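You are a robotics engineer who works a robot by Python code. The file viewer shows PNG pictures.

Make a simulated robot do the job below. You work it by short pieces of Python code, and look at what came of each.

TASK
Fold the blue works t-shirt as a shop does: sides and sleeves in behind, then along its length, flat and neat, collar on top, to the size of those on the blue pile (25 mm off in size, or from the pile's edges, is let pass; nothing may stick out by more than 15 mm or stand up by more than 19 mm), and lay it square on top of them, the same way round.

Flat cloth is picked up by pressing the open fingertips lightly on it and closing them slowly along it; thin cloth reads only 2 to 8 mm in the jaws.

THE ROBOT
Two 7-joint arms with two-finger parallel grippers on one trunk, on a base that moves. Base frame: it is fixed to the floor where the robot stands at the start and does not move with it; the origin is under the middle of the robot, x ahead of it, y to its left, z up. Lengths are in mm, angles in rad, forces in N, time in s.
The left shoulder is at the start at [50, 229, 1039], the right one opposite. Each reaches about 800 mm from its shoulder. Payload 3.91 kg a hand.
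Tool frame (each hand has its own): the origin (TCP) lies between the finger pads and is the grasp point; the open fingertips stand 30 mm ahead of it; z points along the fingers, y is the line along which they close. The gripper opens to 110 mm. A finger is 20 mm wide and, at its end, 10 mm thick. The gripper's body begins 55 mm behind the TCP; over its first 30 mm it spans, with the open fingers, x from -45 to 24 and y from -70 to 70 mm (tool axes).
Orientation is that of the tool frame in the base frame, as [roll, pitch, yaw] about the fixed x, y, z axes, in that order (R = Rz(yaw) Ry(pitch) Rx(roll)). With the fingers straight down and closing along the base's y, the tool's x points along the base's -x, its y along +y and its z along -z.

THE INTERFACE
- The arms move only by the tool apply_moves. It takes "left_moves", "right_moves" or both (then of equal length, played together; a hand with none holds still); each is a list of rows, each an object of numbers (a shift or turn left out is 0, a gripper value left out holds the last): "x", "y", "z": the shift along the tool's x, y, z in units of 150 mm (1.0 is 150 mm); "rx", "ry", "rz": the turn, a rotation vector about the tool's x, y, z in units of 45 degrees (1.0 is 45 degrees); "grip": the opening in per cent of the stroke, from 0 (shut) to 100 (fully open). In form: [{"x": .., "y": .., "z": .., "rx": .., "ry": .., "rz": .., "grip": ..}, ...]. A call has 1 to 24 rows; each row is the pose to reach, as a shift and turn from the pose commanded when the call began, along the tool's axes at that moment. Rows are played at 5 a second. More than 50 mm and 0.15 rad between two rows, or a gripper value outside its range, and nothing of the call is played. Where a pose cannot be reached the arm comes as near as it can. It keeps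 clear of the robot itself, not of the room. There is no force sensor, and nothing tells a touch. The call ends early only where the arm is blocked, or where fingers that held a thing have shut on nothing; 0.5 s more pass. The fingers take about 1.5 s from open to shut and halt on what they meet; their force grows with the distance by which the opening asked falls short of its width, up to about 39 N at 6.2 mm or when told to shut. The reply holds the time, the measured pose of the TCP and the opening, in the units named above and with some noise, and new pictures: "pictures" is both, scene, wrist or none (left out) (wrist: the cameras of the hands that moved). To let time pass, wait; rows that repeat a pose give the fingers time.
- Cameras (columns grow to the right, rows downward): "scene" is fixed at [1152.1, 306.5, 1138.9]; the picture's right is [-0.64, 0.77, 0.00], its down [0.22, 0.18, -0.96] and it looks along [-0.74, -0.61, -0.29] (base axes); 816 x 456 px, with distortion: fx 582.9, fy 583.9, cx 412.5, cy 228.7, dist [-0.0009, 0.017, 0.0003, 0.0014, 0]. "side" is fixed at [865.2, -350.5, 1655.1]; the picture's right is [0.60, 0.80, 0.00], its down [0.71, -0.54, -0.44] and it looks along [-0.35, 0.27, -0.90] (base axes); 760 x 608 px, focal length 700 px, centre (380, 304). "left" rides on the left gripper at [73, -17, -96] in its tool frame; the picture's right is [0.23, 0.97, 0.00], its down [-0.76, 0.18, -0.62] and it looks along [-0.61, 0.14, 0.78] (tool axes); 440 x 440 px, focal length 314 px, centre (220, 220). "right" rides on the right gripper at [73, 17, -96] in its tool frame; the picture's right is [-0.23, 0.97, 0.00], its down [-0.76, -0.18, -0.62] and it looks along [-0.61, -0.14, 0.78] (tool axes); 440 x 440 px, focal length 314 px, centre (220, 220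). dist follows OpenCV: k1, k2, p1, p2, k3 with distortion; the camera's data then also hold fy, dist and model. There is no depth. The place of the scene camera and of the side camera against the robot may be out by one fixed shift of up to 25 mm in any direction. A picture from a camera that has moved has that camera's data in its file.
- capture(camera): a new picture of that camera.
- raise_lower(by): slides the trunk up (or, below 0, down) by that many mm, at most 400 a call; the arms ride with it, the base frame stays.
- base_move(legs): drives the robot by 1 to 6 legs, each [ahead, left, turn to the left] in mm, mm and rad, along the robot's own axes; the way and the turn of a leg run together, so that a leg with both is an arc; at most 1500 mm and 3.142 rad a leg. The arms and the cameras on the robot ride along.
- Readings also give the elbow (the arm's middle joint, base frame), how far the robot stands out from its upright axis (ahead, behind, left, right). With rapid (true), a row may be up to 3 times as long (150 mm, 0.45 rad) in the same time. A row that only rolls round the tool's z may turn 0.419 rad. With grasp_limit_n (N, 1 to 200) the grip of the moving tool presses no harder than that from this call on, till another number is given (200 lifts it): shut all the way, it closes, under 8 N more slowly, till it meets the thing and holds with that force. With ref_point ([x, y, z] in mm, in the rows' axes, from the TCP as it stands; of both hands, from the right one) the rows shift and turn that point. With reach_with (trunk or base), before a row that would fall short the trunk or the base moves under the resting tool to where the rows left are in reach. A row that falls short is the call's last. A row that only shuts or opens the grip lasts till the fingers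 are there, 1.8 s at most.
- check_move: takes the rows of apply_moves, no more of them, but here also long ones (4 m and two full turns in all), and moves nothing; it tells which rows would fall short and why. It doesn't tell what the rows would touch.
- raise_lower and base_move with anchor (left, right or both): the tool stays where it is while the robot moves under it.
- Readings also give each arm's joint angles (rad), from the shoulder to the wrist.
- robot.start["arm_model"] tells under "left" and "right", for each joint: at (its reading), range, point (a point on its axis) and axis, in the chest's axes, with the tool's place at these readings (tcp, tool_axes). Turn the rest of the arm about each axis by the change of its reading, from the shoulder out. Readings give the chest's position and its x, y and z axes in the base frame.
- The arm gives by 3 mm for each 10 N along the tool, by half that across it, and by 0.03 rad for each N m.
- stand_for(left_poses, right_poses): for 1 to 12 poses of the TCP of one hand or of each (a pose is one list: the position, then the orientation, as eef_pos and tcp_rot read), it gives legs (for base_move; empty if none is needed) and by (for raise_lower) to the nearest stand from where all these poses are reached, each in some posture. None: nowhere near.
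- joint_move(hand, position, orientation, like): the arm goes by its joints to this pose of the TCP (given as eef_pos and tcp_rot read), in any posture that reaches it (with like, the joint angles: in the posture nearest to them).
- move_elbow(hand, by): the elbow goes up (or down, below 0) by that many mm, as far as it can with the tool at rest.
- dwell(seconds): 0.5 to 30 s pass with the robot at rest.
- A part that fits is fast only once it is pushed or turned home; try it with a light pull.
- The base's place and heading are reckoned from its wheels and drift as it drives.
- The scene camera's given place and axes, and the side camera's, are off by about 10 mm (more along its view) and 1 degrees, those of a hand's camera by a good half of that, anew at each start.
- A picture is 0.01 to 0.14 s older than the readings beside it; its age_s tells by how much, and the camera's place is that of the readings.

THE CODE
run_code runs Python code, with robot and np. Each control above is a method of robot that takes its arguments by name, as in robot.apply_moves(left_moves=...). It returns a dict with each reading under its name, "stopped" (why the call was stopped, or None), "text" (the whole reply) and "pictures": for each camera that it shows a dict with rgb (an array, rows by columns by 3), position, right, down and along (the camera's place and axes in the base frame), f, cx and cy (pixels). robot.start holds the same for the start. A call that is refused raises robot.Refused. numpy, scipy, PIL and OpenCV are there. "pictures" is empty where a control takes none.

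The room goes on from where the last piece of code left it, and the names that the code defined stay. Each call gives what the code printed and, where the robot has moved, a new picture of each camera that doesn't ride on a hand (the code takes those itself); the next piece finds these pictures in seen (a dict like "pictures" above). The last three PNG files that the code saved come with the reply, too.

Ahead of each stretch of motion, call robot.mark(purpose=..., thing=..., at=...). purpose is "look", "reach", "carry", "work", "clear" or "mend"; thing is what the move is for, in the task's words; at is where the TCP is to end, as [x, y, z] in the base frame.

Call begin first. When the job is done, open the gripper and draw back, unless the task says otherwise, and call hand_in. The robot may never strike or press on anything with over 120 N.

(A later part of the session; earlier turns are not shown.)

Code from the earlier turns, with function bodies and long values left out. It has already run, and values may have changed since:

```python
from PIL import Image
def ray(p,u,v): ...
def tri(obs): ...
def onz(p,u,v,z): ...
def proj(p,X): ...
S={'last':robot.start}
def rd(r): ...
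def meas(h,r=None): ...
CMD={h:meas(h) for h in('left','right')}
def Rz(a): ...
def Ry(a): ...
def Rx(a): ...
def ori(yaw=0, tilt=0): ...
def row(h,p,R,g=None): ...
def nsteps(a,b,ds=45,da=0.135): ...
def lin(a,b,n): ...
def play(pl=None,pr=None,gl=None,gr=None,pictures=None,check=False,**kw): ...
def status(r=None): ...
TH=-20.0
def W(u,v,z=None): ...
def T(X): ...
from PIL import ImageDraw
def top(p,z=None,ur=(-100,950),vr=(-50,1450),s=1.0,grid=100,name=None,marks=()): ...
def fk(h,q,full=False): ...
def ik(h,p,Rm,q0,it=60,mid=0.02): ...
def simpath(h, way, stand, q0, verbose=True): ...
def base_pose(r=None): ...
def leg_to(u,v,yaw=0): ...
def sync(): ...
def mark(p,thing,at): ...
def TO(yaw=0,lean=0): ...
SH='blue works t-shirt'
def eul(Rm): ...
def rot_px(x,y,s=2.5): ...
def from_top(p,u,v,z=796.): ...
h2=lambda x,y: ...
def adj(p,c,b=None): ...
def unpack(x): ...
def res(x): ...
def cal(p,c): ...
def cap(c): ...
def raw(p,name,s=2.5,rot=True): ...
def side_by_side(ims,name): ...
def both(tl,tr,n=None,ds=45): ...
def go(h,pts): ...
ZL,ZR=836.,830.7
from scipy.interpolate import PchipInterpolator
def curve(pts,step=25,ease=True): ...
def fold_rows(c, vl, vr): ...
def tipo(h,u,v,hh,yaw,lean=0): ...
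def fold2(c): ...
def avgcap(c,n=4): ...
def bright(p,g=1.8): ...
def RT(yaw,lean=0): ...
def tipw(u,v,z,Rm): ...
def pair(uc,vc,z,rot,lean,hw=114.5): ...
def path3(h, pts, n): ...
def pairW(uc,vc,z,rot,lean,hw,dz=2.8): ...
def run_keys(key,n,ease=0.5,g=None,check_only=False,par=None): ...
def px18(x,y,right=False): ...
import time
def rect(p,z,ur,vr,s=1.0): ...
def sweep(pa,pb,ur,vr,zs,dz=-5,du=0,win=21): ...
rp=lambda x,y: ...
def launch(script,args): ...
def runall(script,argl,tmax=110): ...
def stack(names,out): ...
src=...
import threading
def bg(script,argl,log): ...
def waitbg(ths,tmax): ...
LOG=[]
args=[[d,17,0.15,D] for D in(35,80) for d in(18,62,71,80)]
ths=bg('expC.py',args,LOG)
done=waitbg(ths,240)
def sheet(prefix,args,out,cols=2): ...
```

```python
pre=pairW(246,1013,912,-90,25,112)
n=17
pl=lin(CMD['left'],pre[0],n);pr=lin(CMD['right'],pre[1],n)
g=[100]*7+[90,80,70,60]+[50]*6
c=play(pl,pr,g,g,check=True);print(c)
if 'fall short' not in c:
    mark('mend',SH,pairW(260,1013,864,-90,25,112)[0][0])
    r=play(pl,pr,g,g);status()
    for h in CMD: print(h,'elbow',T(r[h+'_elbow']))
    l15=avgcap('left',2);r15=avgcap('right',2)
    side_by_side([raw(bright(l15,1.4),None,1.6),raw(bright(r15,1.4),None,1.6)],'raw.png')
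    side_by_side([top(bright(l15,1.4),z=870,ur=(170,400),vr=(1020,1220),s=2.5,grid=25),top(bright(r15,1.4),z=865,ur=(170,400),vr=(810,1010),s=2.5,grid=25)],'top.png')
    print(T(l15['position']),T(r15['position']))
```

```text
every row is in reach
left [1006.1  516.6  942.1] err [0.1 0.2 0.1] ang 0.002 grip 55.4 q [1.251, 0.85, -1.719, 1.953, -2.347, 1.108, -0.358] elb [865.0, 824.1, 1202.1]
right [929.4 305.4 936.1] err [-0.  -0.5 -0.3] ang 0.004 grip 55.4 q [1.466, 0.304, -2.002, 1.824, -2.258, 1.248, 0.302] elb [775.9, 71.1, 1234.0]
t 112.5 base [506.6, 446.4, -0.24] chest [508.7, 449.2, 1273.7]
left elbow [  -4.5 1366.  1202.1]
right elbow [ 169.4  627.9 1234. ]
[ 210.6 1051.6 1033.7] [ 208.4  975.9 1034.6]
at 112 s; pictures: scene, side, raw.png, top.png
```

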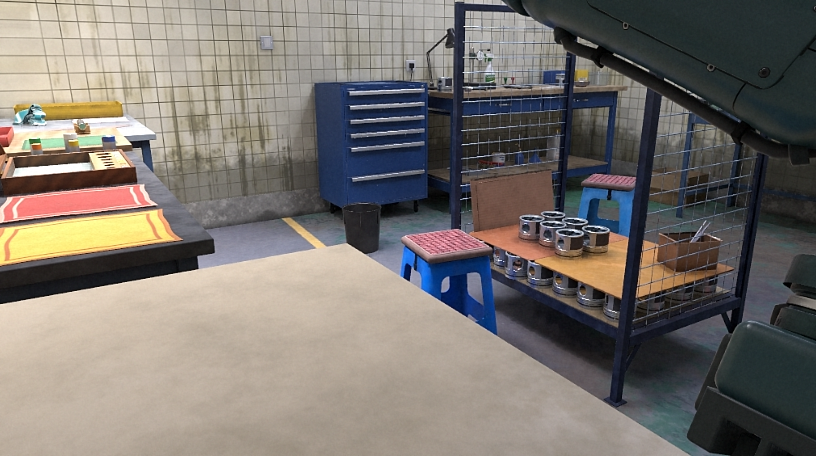

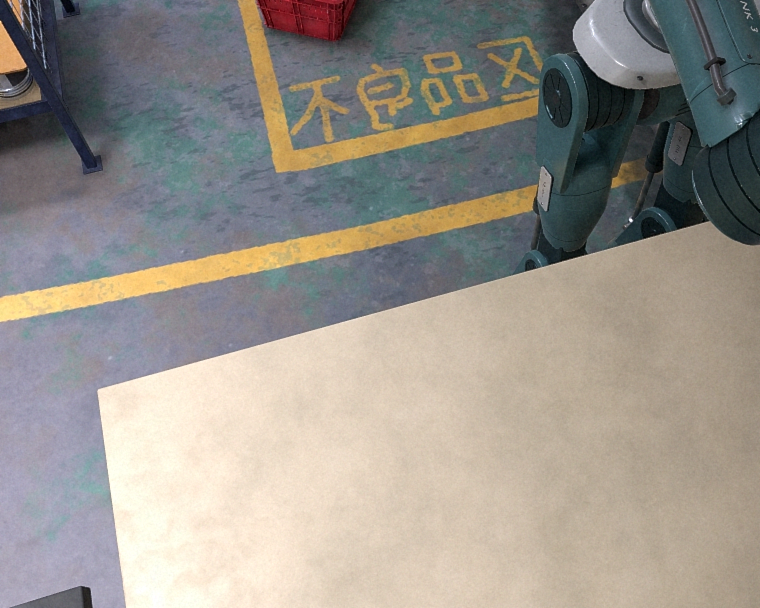

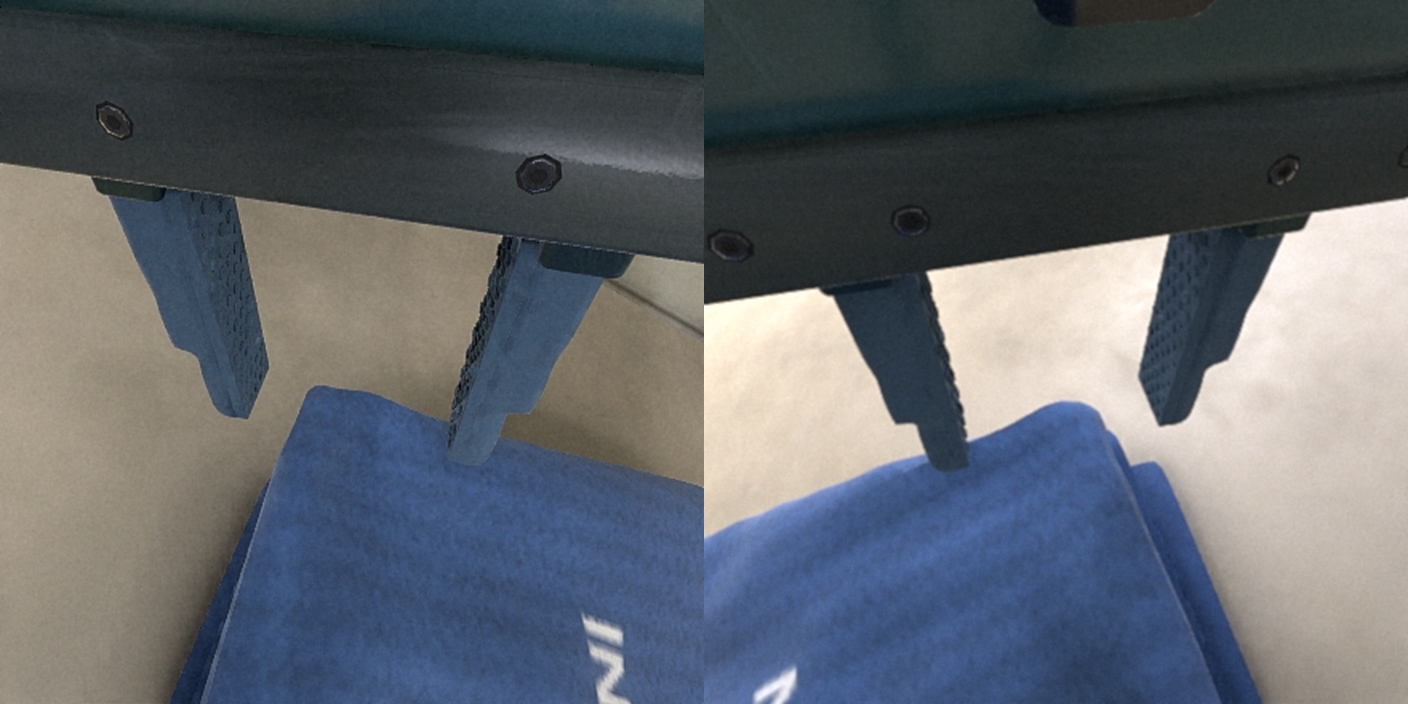

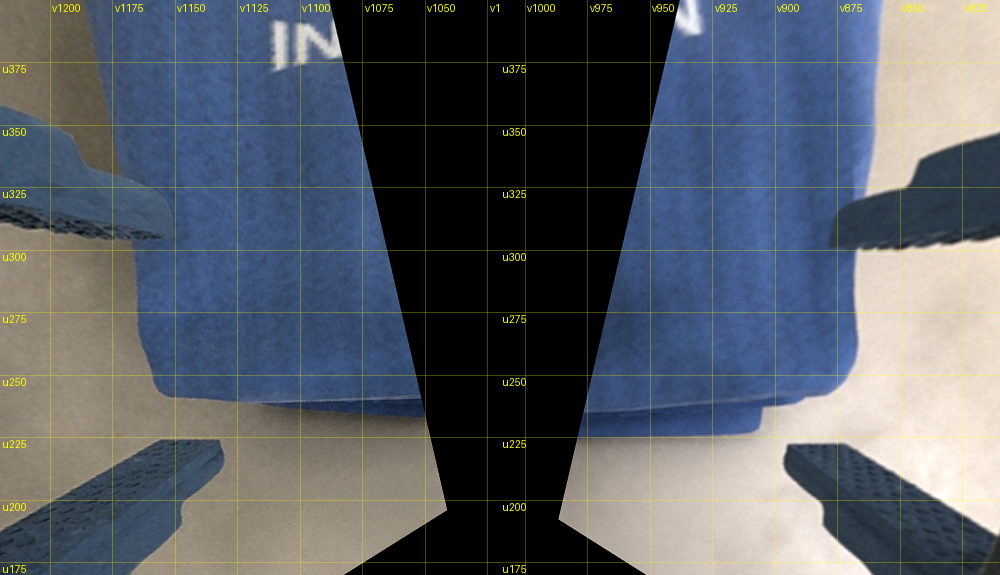

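```python
keys=[(248,1013,895,-90,25,112),(252,1013,878,-90,25,112),(255,1013,868,-90,25,112),(256,1013,865,-90,25,112)]+[(256+0.3*i,1013,865+0.1*i,-90,25,112) for i in range(1,11)]
g=[50]*4+[45,40,35,30,25,20,15,0,0,0]
PP=[pairW(*k) for k in keys];pl=[p[0] for p in PP];pr=[p[1] for p in PP]
c=play(pl[:4],pr[:4],g[:4],g[:4],check=True);print(c)
if 'fall short' not in c:
    r=play(pl[:4],pr[:4],g[:4],g[:4]);status()
    if all(abs(meas(h)[0][2]-CMD[h][0][2])<4 for h in CMD):
        r=play(pl[4:],pr[4:],g[4:],g[4:]);status()
    l15=cap('left');r15=cap('right')
    side_by_side([raw(bright(l15,1.4),None,1.6),raw(bright(r15,1.4),None,1.6)],'raw.png')
```

```text
every row is in reach
left [1014.9  513.1  894.9] err [-0.5  0.2 -0.1] ang 0.001 grip 55.4 q [1.164, 0.789, -1.74, 1.822, -2.421, 1.021, -0.353] elb [867.0, 810.1, 1179.2]
right [938.1 302.  889. ] err [-0.7 -0.4 -0.4] ang 0.003 grip 55.4 q [1.374, 0.272, -2.042, 1.698, -2.332, 1.169, 0.29] elb [775.1, 81.1, 1205.1]
t 113.8 base [506.6, 446.4, -0.24] chest [508.7, 449.4, 1273.7]
left [1017.7  512.1  897.1] err [-0.5  0.2  1.1] ang 0.005 grip 8.2 q [1.168, 0.787, -1.735, 1.817, -2.417, 1.021, -0.358] elb [867.2, 809.0, 1179.0]
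right [941.3 301.1 892. ] err [-0.3 -0.3  1.6] ang 0.009 grip 7.8 q [1.379, 0.274, -2.039, 1.696, -2.334, 1.171, 0.288] elb [775.0, 80.2, 1206.9]
t 122.0 base [506.6, 446.4, -0.24] chest [508.4, 449.4, 1273.8]
at 122 s; pictures: scene, side, raw.png
```

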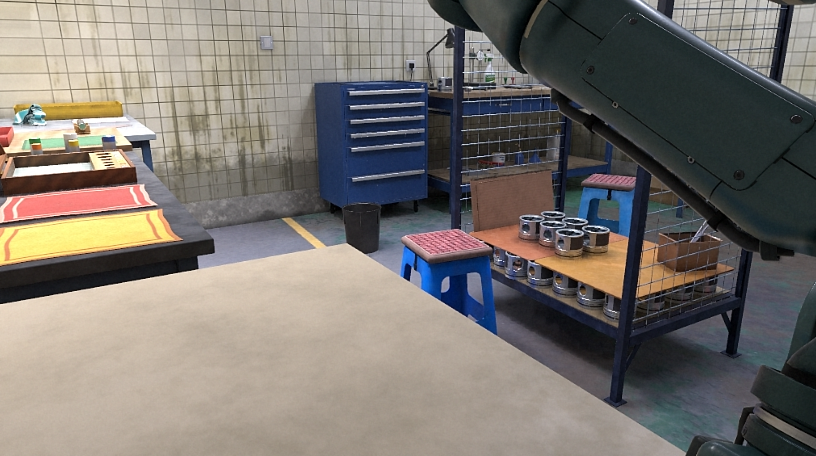

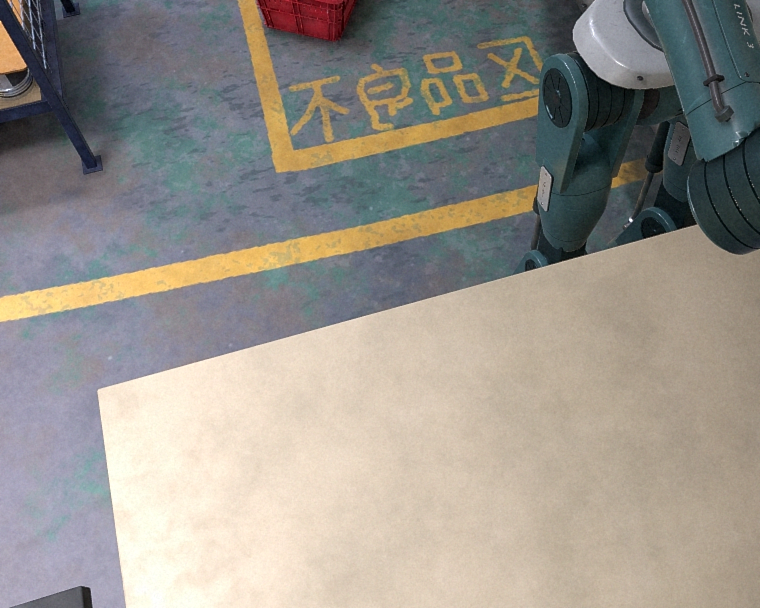

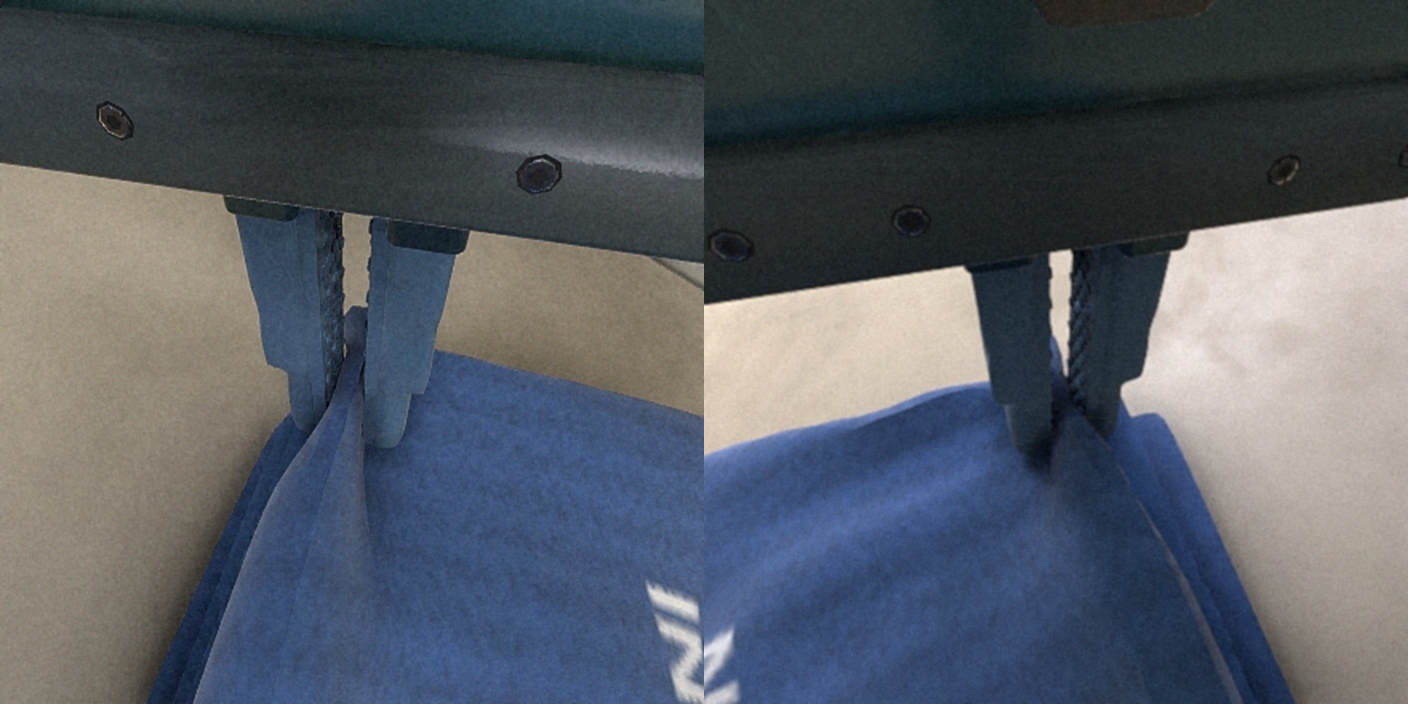

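```python
mark('mend',SH,pairW(310,1000,1232,-90,20,112)[0][0])
r=run_keys([(259,1013,866,-90,25,112),(275,1013,930,-90,25,112),(325,1010,1090,-90,24,112),(320,1000,1232,-90,20,112)],18)
if r:
    l15=cap('left');r15=cap('right')
    side_by_side([top(bright(l15,1.4),z=857,ur=(150,700),vr=(1000,1250),s=1.3,grid=50),top(bright(r15,1.4),z=852,ur=(150,700),vr=(780,1030),s=1.3,grid=50)],'top.png')
st=(-243,530,1274,0)
way=[pair(280,590,1232,-96,20,112),pair(215,650,1200,-45,35,112),pair(190,750,1150,0,55,112),pair(190,590,980,0,35,112),pair(190,440,820,0,15,112)]
ql,_=simpath('left',[w[0] for w in way],st,S['last']['left_joint angles']);qr,_=simpath('right',[w[1] for w in way],st,S['last']['right_joint angles'])
print('S2/T')
qr,_=simpath('right',[tipw(70,750,806,Rx(20)@ori(0)),tipw(70,450,1100,ori(-45)),tipw(70,140,900,ori(-90)),tipw(110,140,1345,RT(-90,35)),tipw(460,140,860,RT(-90,40)),tipw(345,140,1070,RT(-90,0))],st,qr)
ql,_=simpath('left',[tipw(70,750,806,ori(90)),tipw(110,760,1345,RT(90,35)),tipw(460,760,860,RT(90,40))],st,ql)
```

```text
every row is in reach
left [1072.8  477.  1263. ] err [-0.6 -1.   0. ] ang 0.003 grip 7.4 q [1.826, 0.621, -1.403, 1.557, -1.625, 1.656, -0.747] elb [898.1, 760.0, 1344.9]
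right [ 996.6  267.2 1257.3] err [-0.2 -0.3 -0.1] ang 0.005 grip 6.6 q [1.981, 0.367, -1.611, 1.536, -1.529, 1.592, -0.305] elb [745.9, 61.1, 1393.1]
t 126.7 base [506.6, 446.4, -0.24] chest [508.9, 449.4, 1275.0]
left tcp [ 309.5 1110.9 1263. ] elbow [  48.6 1317.  1344.9]
right tcp [ 309.7  887.6 1257.3] elbow [ 144.6  608.2 1393.1]
left [ 281.5  702.5 1260.2] err 0 worst 0 ang 0.00 margin 0.38 [1.87, 0.69, -1.46, 1.64, -1.58, 1.62, -0.72] elb [  46.5  941.  1351.4]
left [ 123.6  717.  1224.6] err 0 worst 0 ang 0.00 margin 0.22 [2.29, 0.65, -1.87, 2.29, -1.5, 1.75, 0.72] elb [   5.4  931.9 1439. ]
left [  78.   725.4 1167.2] err 0 worst 0 ang 0.00 margin 0.24 [2.32, 0.16, -2.27, 2.13, -1.12, 1.77, 1.51] elb [  41.4  792.1 1475.1]
left [  78.   572.8 1004.6] err 0 worst 0 ang 0.00 margin 0.30 [1.78, -0.1, -2.12, 1.77, -1.34, 1.58, 1.74] elb [ 109.5  712.1 1326.6]
left [ 78.  432.2 849. ] err 0 worst 0 ang 0.00 margin 0.12 [1.19, -0.28, -2.0, 1.22, -1.82, 1.42, 1.63] elb [  75.8  656.8 1156.7]
right [ 258.1  479.7 1260.2] err 0 worst 0 ang 0.00 margin 0.44 [2.03, 0.35, -1.64, 1.57, -1.48, 1.57, -0.26] elb [  74.8  212.5 1404.3]
right [ 282.   558.6 1224.6] err 0 worst 0 ang 0.00 margin 0.78 [1.84, 0.38, -1.59, 1.62, -1.6, 1.1, -1.05] elb [  91.5  204.5 1353.3]
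right [ 302.   725.4 1167.2] err 0 worst 0 ang 0.00 margin 0.34 [1.45, -0.06, -1.31, 0.93, -1.21, 0.95, -2.36] elb [ 113.6  338.2 1240.7]
right [ 302.   572.8 1004.6] err 0 worst 0 ang 0.00 margin 0.61 [1.31, 0.25, -1.51, 1.15, -1.36, 1.0, -2.39] elb [ 102.2  242.2 1197.1]
right [302.  432.2 849. ] err 0 worst 0 ang 0.00 margin 0.46 [1.16, 0.33, -1.67, 0.98, -1.54, 1.01, -2.54] elb [  81.3  218.7 1153.5]
S2/T
right [ 70.  739.7 834.2] err 0 worst 0 ang 0.00 margin 0.18 [0.95, -0.22, -1.78, 1.2, -2.12, 0.97, -1.59] elb [  47.6  387.2 1097.3]
right [  70.  450. 1130.] err 0 worst 0 ang 0.00 margin 0.29 [1.69, 0.57, -1.52, 2.23, -1.42, 1.6, -0.7] elb [  76.3  149.7 1307.1]
right [ 70. 140. 930.] err 0 worst 0 ang 0.00 margin 0.44 [1.3, 1.5, -1.84, 2.08, -1.87, 1.11, -0.92] elb [-153.5   -6.7 1257.4]
right [  92.8  140.  1369.6] err 0 worst 0 ang 0.00 margin 0.09 [1.9, 1.47, -0.91, 2.07, -1.41, 1.92, -0.96] elb [-153.    -5.9 1300.8]
right [440.7 140.  883. ] err 0 worst 0 ang 0.00 margin 0.63 [1.09, 0.6, -1.46, 0.66, -1.78, 0.46, -1.44] elb [  44.4  142.3 1151.7]
right [ 345.  140. 1100.] err 0 worst 0 ang 0.00 margin 0.40 [1.6, 0.75, -1.56, 0.94, -1.57, 1.6, -1.38] elb [  46.7  103.5 1280.4]
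left [ 70. 750. 836.] err 0 worst 0 ang 0.00 margin 0.46 [1.25, 0.88, -2.1, 2.01, -2.17, 1.0, -0.21] elb [   3.2  987.5 1197.9]
left [  92.8  760.  1369.6] err 0 worst 11 ang 0.00 margin 0.22 [2.38, 1.08, -1.4, 2.22, -1.28, 1.78, -0.39] elb [ -82.4 1022.8 1395.1]
left [440.7 760.  883. ] err 0 worst 0 ang 0.00 margin 0.63 [1.23, 0.43, -1.83, 0.89, -2.23, 0.53, -0.58] elb [  78.9  870.  1172.9]
at 127 s; pictures: scene, side, top.png
```

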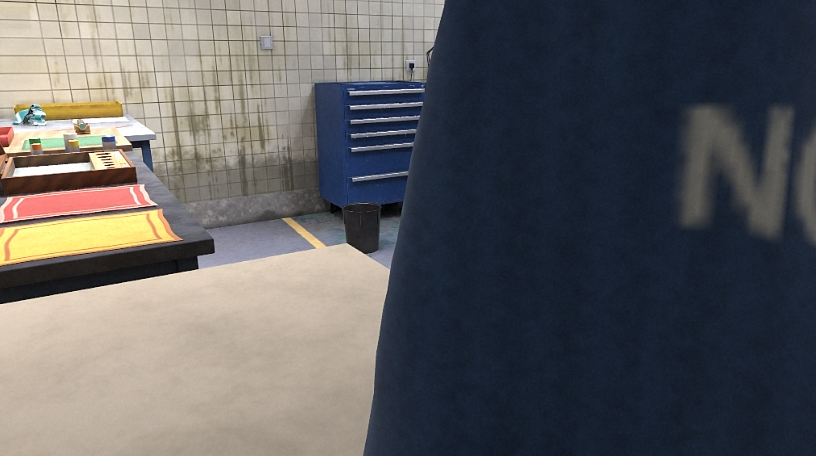

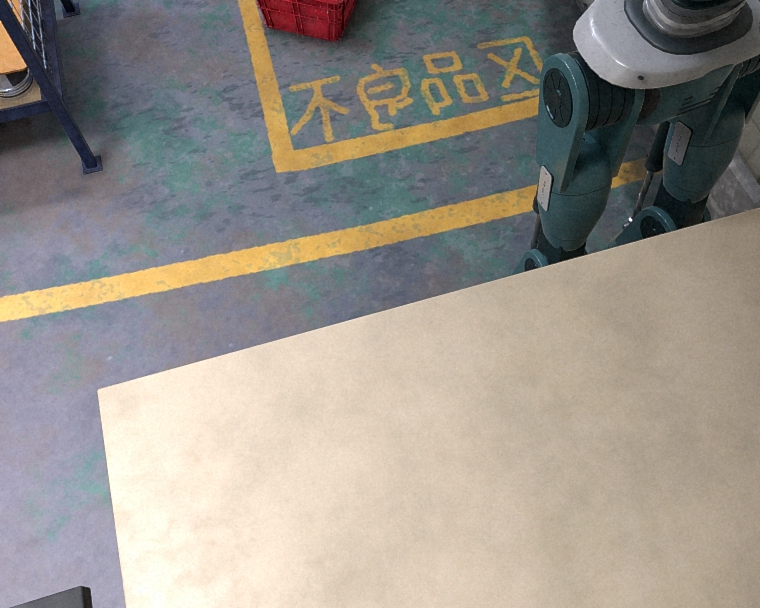

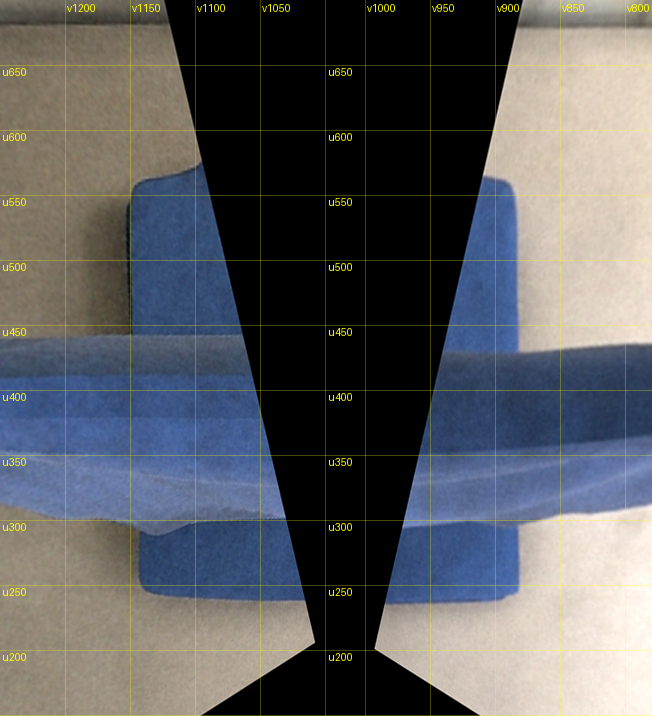

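```python
mark('mend',SH,W(78,440,850))
lg=leg_to(-243,520,0);print(lg)
r=rd(robot.base_move(legs=[lg]));print(r['stopped']);sync()
print(T(np.r_[base_pose()[:2],0]),np.degrees(base_pose()[2])-TH)
def tipT(h): p,Rm=CMD[h];return T(p+30*Rm[:,2])
a,b_=tipT('left'),tipT('right');ce=(a+b_)/2;rot=np.degrees(np.arctan2(*(b_-a)[1::-1]));print(ce,rot,np.linalg.norm((b_-a)[:2])/2)
r=run_keys([(ce[0],ce[1],ce[2],rot,20,112),(225,650,1205,-48,35,112),(195,755,1165,0,55,112)],22,par=[0,.5,1])
```

```text
[-51.0048777322904, -366.3996794175602, -0.1090658503988659]
None
[-240.8  519.6    0. ] 0.29025184749968247
[ 300.7  567.6 1231.8] -96.19950056181085 111.88648937647562
every row is in reach
left [ 730.   197.2 1185.1] err [0.2 0.2 0.1] ang 0.004 grip 7.4 q [2.328, 0.257, -2.236, 2.162, -1.154, 1.847, 1.484] elb [718.1, 287.9, 1474.9]
right [ 939.6  120.6 1179.1] err [-0.7  0.2 -0.3] ang 0.002 grip 6.2 q [1.447, -0.122, -1.251, 0.862, -1.267, 0.981, -2.344] elb [628.9, -175.0, 1244.0]
t 136.4 base [353.3, 109.5, -0.344] chest [355.4, 108.0, 1275.6]
left tcp [  83.1  730.7 1185.1] elbow [  40.9  811.8 1474.9]
right tcp [ 306.3  730.4 1179.1] elbow [ 115.4  346.4 1244. ]
at 136 s; pictures: scene, side
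```

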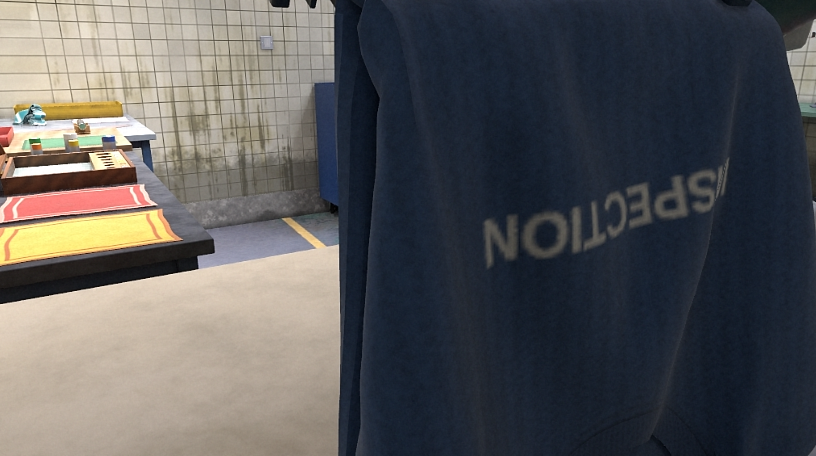

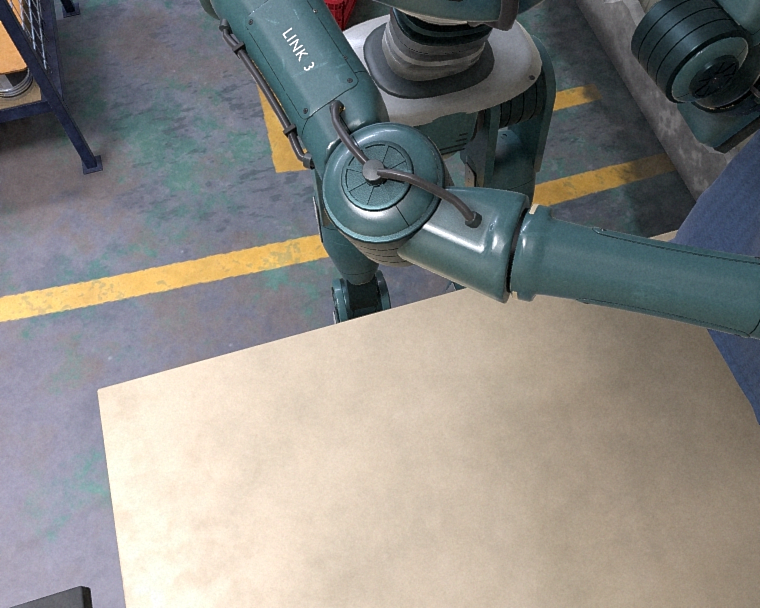

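```python
r=run_keys([(195,755,1165,0,55,112),(195,742,1108,0,53,112),(195,640,1000,0,42,112),(195,540,900,0,30,112),(195,480,842,0,21,112),(195,455,825,0,17,112),(195,435,820,0,15,112)],22,ease=0.3)
if r:
    keys=[(195,434,820,0,15,112),(195,432,822,0,14,112),(195,430,826,0,12,112),(195,427,842,0,9,112),(195,428,872,0,5,112),(195,440,905,0,0,113)]
    PP=[pairW(*k) for k in keys];pl=[p[0] for p in PP];pr=[p[1] for p in PP];g=[15,25,32,38,45,45]
    tl=(W(150,900,1050),TO(90));tr=(W(200,470,1020),TO(0))
    pl+=lin(pl[-1],tl,14);pr+=lin(pr[-1],tr,14);g+=[45]*14
    c=play(pl,pr,g,g,check=True);print(c)
    if 'fall short' not in c:
        r=play(pl,pr,g,g);status()
        sd16=avgcap('side');r16=cap('right');l16=cap('left')
        top(bright(sd16,1.3),z=815,ur=(-50,450),vr=(350,900),s=1.8,grid=50,name='tsd.png')
```

```text
every row is in reach
left [626.3 -87.4 851.7] err [ 0.2  0.5 -0.1] ang 0.003 grip 7.4 q [1.229, -0.269, -2.042, 1.255, -1.773, 1.386, 1.648] elb [703.9, 119.0, 1168.0]
right [ 836.2 -164.3  846.7] err [-0.4  0.2  0.5] ang 0.003 grip 6.2 q [1.141, 0.314, -1.639, 0.965, -1.578, 1.016, -2.538] elb [554.1, -290.0, 1149.0]
t 143.7 base [353.3, 109.5, -0.344] chest [355.0, 108.2, 1275.6]
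left tcp [ 83.  427.8 851.7] elbow [  85.3  648.3 1168. ]
right tcp [306.5 427.3 846.7] elbow [  84.4  212.7 1149. ]
every row is in reach
left [ 850.5  333.9 1050. ] err [-0.3  0.5  0. ] ang 0.004 grip 49.1 q [1.864, 1.365, -2.016, 1.963, -1.576, 1.4, -0.99] elb [657.9, 559.8, 1289.8]
right [ 750.8  -88.3 1019.6] err [ 0.1 -0.6 -0.4] ang 0.003 grip 49.1 q [1.517, 0.396, -1.709, 1.7, -1.644, 1.421, -1.831] elb [565.0, -320.2, 1255.8]
t 148.5 base [353.3, 109.5, -0.344] chest [355.3, 107.6, 1275.1]
at 148 s; pictures: scene, side, tsd.png
```

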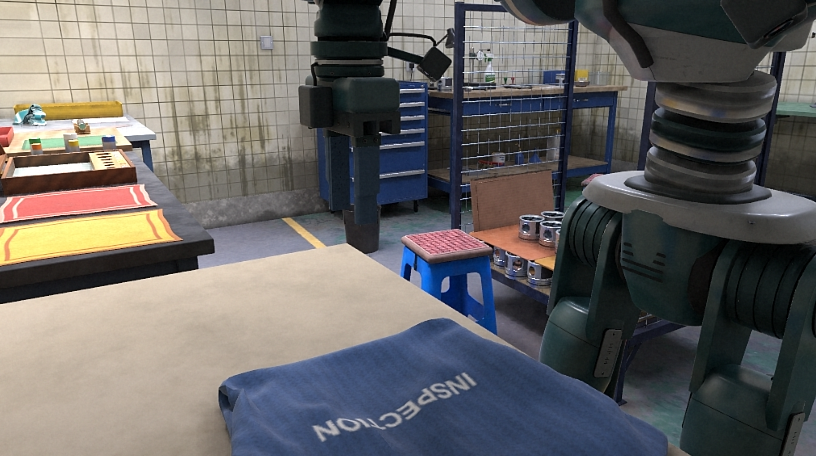

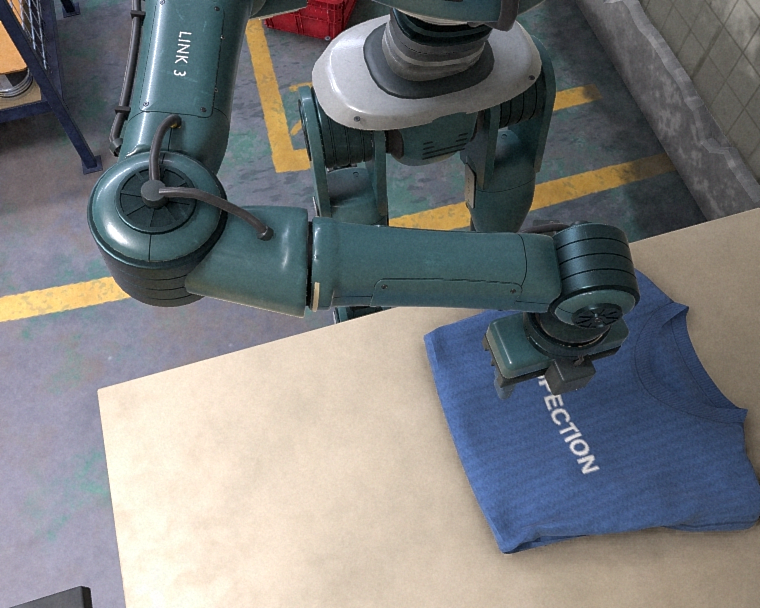

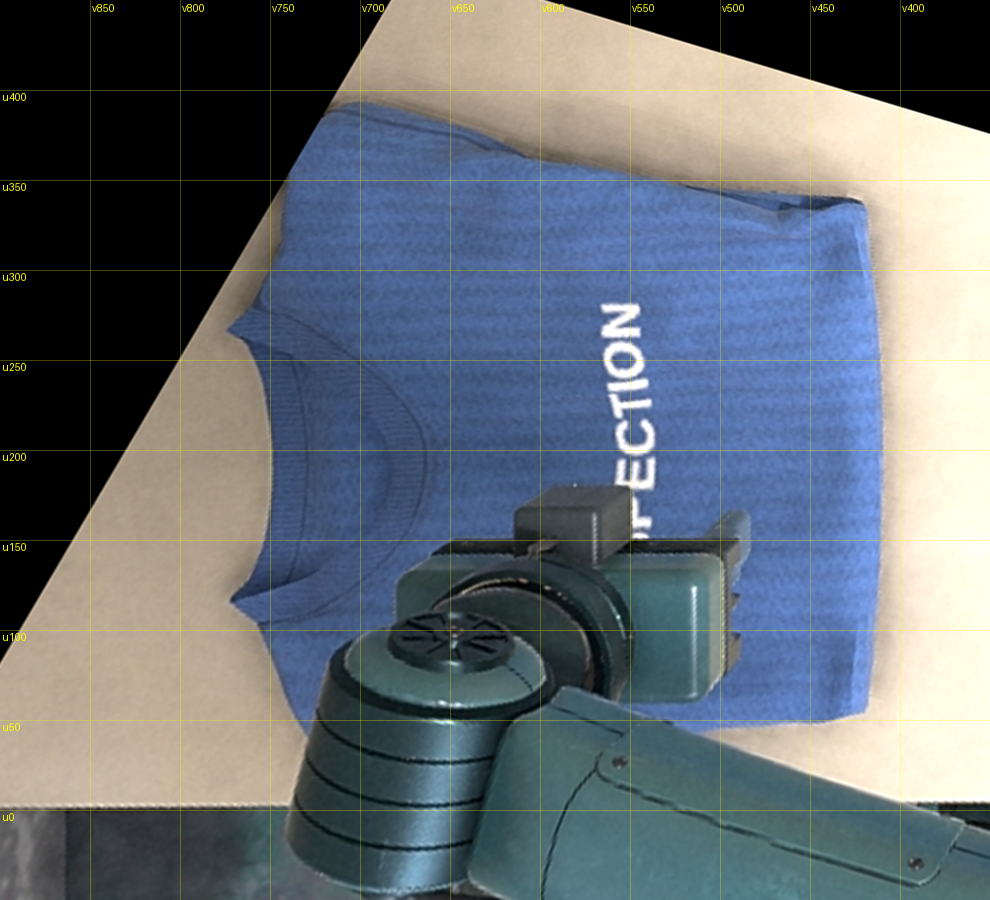

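```python
tr=tipo('right',114,757,62,-90);tl=(W(190,1010,1080),TO(90))
pl,pr=both(tl,tr,n=13)
c=play(pl,pr,check=True);print(c)
if 'fall short' not in c:
    mark('mend',SH,tipo('right',114,757,0,-90)[0])
    r=play(pl,pr);status()
    r17=avgcap('right',3)
    side_by_side([raw(bright(r17,1.3),None,1.6),top(bright(r17,1.3),z=812,ur=(0,260),vr=(620,850),s=2.7,grid=25,marks=[(114,757)])],'raw.png')
    print(T(r17['position']))
```

```text
right hand would fall short: row 12, 13 (row 12: the arm would meet the robot's body; short by 18.0 mm and 0.087 rad; no clear posture reaches the last pose from here; it does with the base 71.0 mm ahead and 71.0 to the left; it does with the tool turned by [0.244, -0.087, 0.0] rad about the base axes; with reach_with the robot looks for a place from which the rows are in reach)
at 148 s; pictures: scene, side
```

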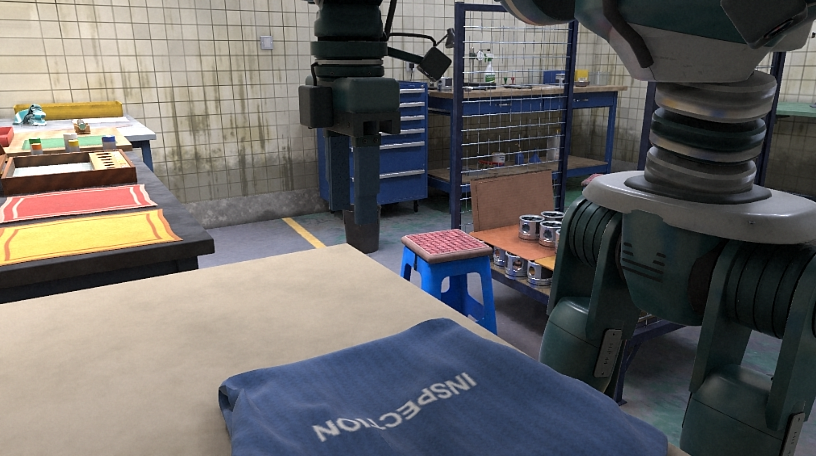

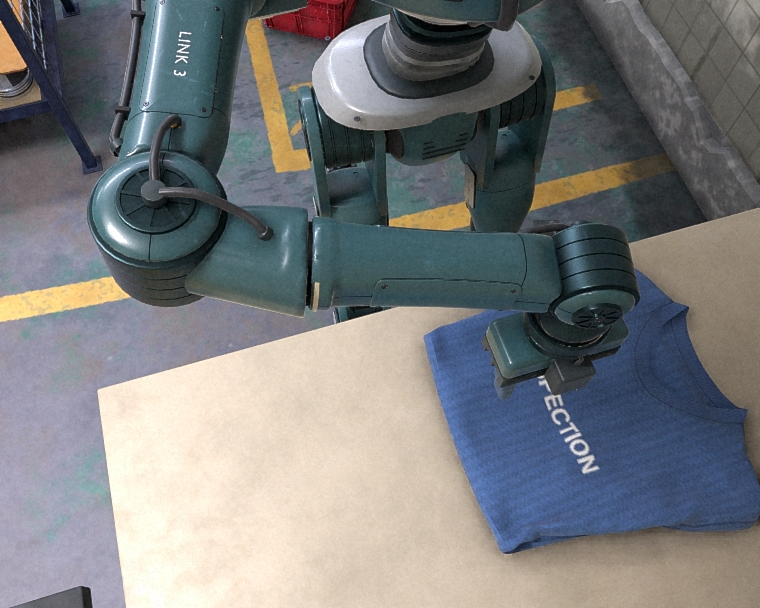

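```python
def tipx(h,u,v,hh,yaw,lean=0,tv=0):
    # tv>0: fingers point toward +v
    Rm=Rz(TH)@Ry(-lean)@Rx(tv)@ori(yaw);tip=W(u,v,(ZL if h=='left' else ZR)-30+hh);return (tip-30*Rm[:,2],Rm)
tr=tipx('right',114,750,55,-90,0,24)
pl,pr=both(tl,tr,n=14)
c=play(pl,pr,check=True);print(c)
print(play(pl+[pl[-1]]*2,pr+[tipx('right',114,757,hh,-90,0,24) for hh in(25,0)],check=True))
if 'fall short' not in c:
    mark('mend',SH,tipx('right',114,757,0,-90,0,24)[0])
    r=play(pl,pr);status()
    r17=avgcap('right',3)
    side_by_side([raw(bright(r17,1.3),None,1.6),top(bright(r17,1.3),z=812,ur=(0,260),vr=(620,850),s=2.7,grid=25,marks=[(114,757)])],'raw.png')
    print(T(r17['position']))
```

```text
every row is in reach
every row is in reach
left [ 926.5  423.5 1080. ] err [0.5 0.4 0. ] ang 0.007 grip 49.1 q [1.932, 1.358, -2.018, 1.566, -1.494, 1.473, -1.386] elb [658.9, 560.0, 1295.9]
right [762.  193.5 883.1] err [ 0.5  0.2 -0. ] ang 0.002 grip 49.1 q [1.042, -0.199, -1.693, 1.199, -2.007, 0.967, -0.112] elb [594.0, -135.9, 1121.0]
t 152.1 base [353.3, 109.5, -0.344] chest [355.3, 108.0, 1274.9]
[ 133.6  766.1 1005.3]
at 152 s; pictures: scene, side, raw.png
```

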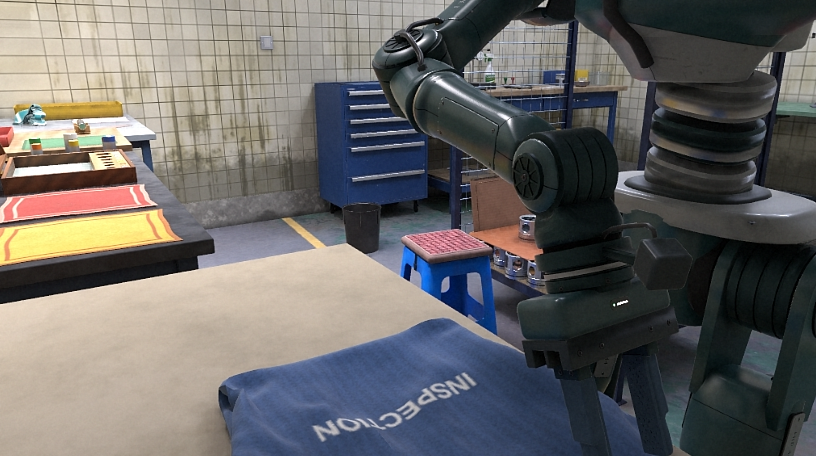

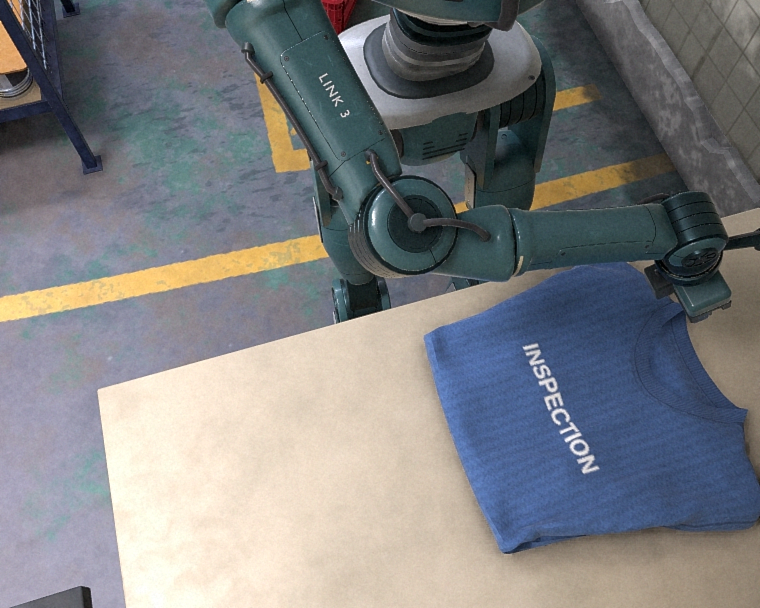

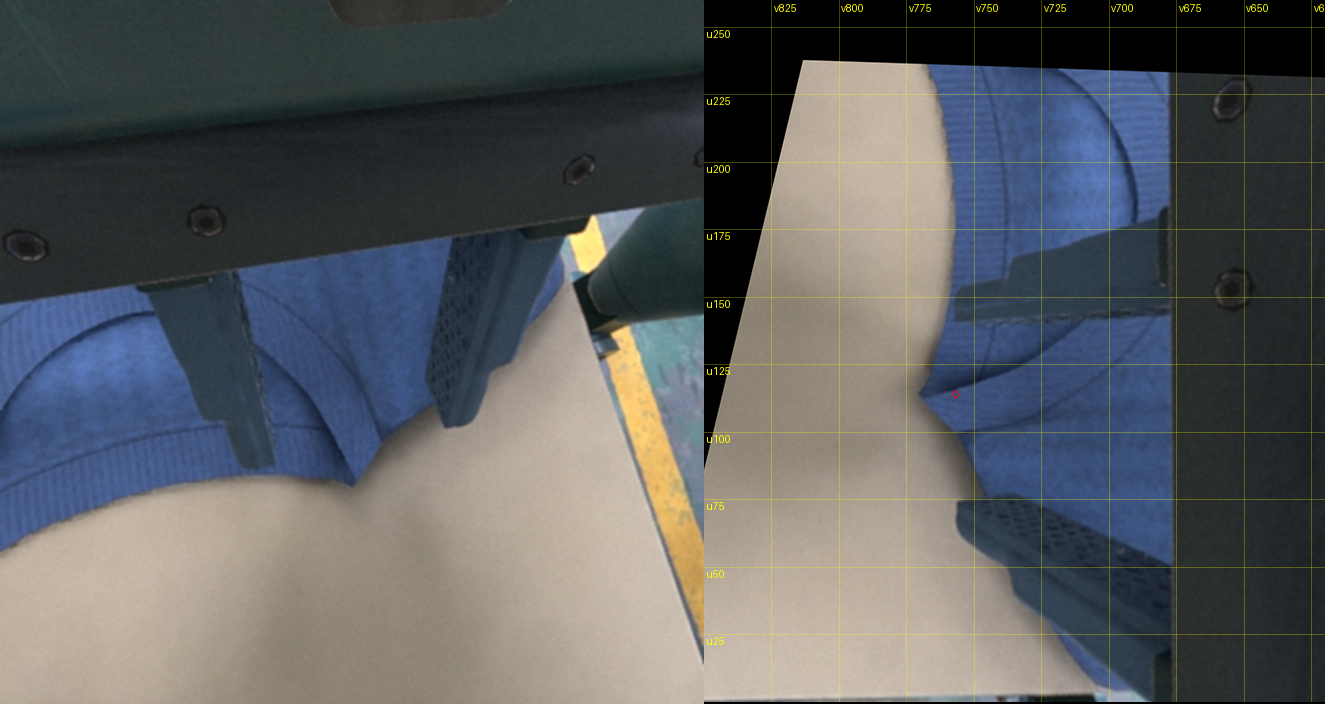

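```python
pr=[tipx('right',119,v,hh,-90,0,24) for v,hh in((753,36),(756,20),(757,9),(757,4),(757,2.5))]
r=play(None,pr);status()
gs=[40,35,30,25,20,15,0,0]
r=play(None,[tipx('right',119,757,2.5+0.05*i,-90,0,24) for i in range(len(gs))],None,gs);print(r['right_grip_width'],meas('right')[0]-CMD['right'][0])
r17=cap('right');I1=raw(bright(r17,1.3),None,1.4)
if r['right_grip_width']>1.5:
    pr=[tipx('right',119,v,hh,-90,0,24) for v,hh in((756,12),(752,30),(744,55),(733,80),(722,100))]
    r=play(None,pr);status()
    side_by_side([I1,raw(bright(cap('right'),1.3),None,1.4)],'raw.png')
else: I1.save('raw.png')
```

```text
left [ 925.7  423.4 1079.9] err [-0.3  0.3 -0.1] ang 0.007 grip 49.1 q [1.93, 1.358, -2.016, 1.567, -1.494, 1.473, -1.386] elb [657.8, 559.9, 1295.8]
right [768.9 198.6 832.3] err [0.3 0.4 1.7] ang 0.003 grip 49.1 q [0.949, -0.271, -1.726, 0.981, -1.995, 0.866, -0.241] elb [580.9, -109.0, 1101.8]
t 153.3 base [353.3, 109.5, -0.344] chest [354.9, 107.8, 1275.0]
2.7 [0.3 0.5 1.2]
left [ 926.1  423.6 1079.6] err [ 0.1  0.5 -0.4] ang 0.007 grip 49.1 q [1.93, 1.358, -2.016, 1.567, -1.494, 1.473, -1.386] elb [658.3, 560.1, 1296.1]
right [757.4 165.1 928. ] err [ 0.8 -0.2 -0.1] ang 0.003 grip 2.7 q [1.127, -0.086, -1.649, 1.4, -1.977, 1.044, -0.054] elb [600.0, -176.0, 1141.9]
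t 158.5 base [353.3, 109.5, -0.344] chest [355.3, 108.0, 1274.9]
at 159 s; pictures: scene, side, raw.png
```

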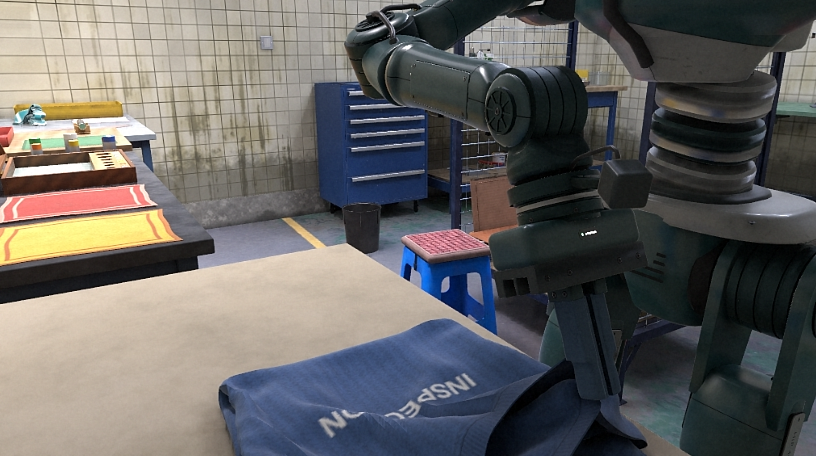

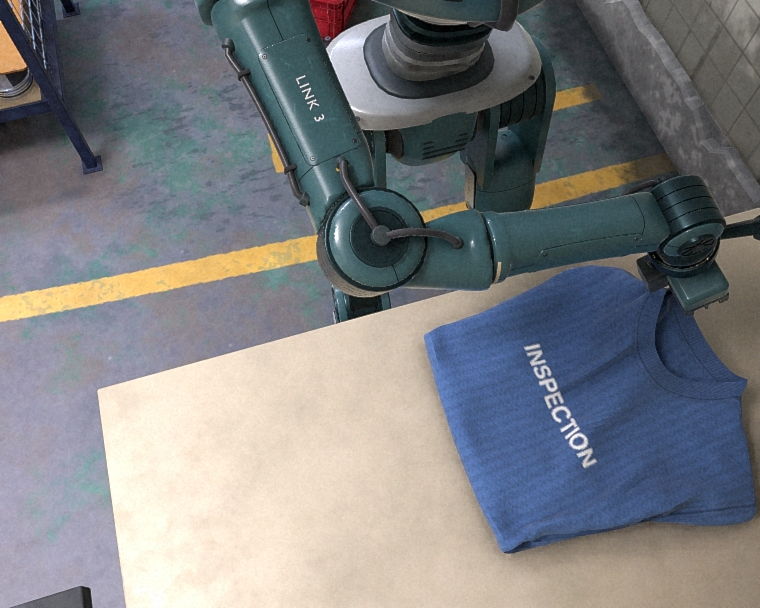

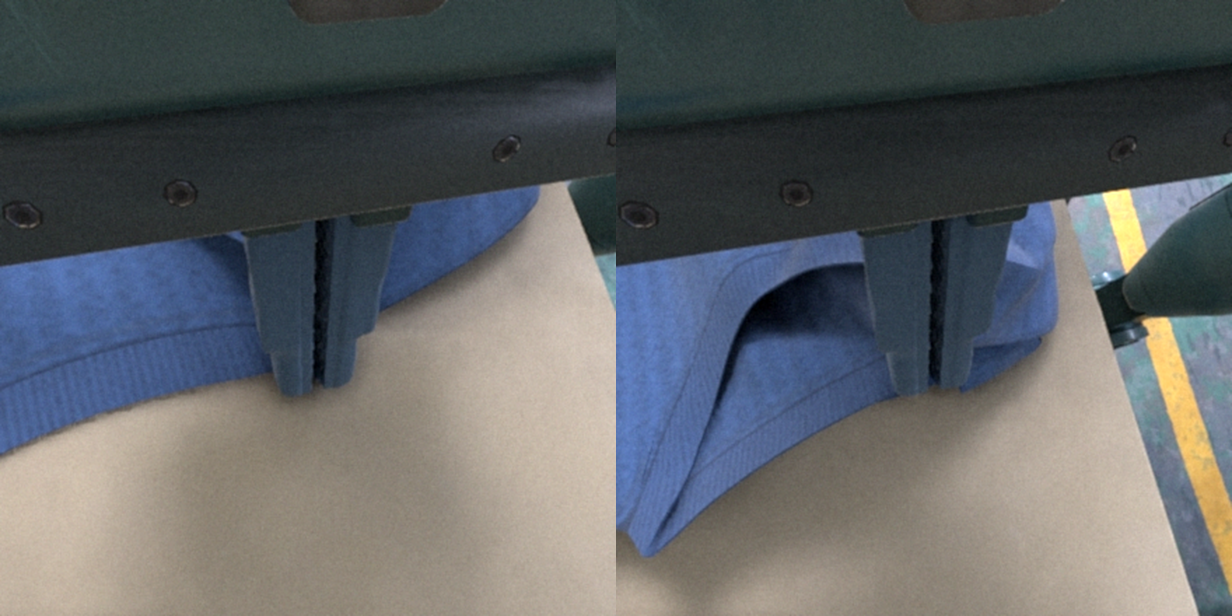

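```python
def hand_path(h,key,n,yaw,ease=0.4):
    # key: u,v,h,lean,tv
    key=np.array(key,float);d=np.r_[0,np.cumsum(np.linalg.norm(np.diff(key[:,:3],axis=0),axis=1)+1e-6)]
    t=np.arange(1,n+1)/n;t=(1-ease)*t+ease*(1-np.cos(np.pi*t))/2
    return [tipx(h,k[0],k[1],k[2],yaw,k[3],k[4]) for k in PchipInterpolator(d,key)(t*d[-1])]
pr=hand_path('right',[(119,722,100,0,24),(125,620,245,0,20),(135,440,325,0,12),(135,260,265,0,10),(130,150,160,0,12),(125,105,70,0,15)],24,-90,0.3)
c=play(None,pr,check=True);print(c)
if 'fall short' not in c:
    mark('mend',SH,pr[-1][0])
    r=play(None,pr);status()
    sd18=avgcap('side');top(bright(sd18,1.3),z=812,ur=(-50,450),vr=(50,900),s=1.6,grid=50,name='tsd.png')
```

```text
every row is in reach
left [ 926.1  423.6 1079.9] err [ 0.1  0.5 -0.1] ang 0.007 grip 49.1 q [1.925, 1.358, -2.019, 1.567, -1.496, 1.464, -1.386] elb [659.0, 559.9, 1298.8]
right [ 553.  -412.2  898.7] err [ 0.3  0.2 -1. ] ang 0.004 grip 2.7 q [0.909, 1.391, -1.454, 1.658, -1.449, 0.99, -1.422] elb [278.0, -428.0, 1233.8]
t 164.0 base [353.3, 109.5, -0.344] chest [355.3, 108.1, 1278.4]
at 165 s; pictures: scene, side, tsd.png
```

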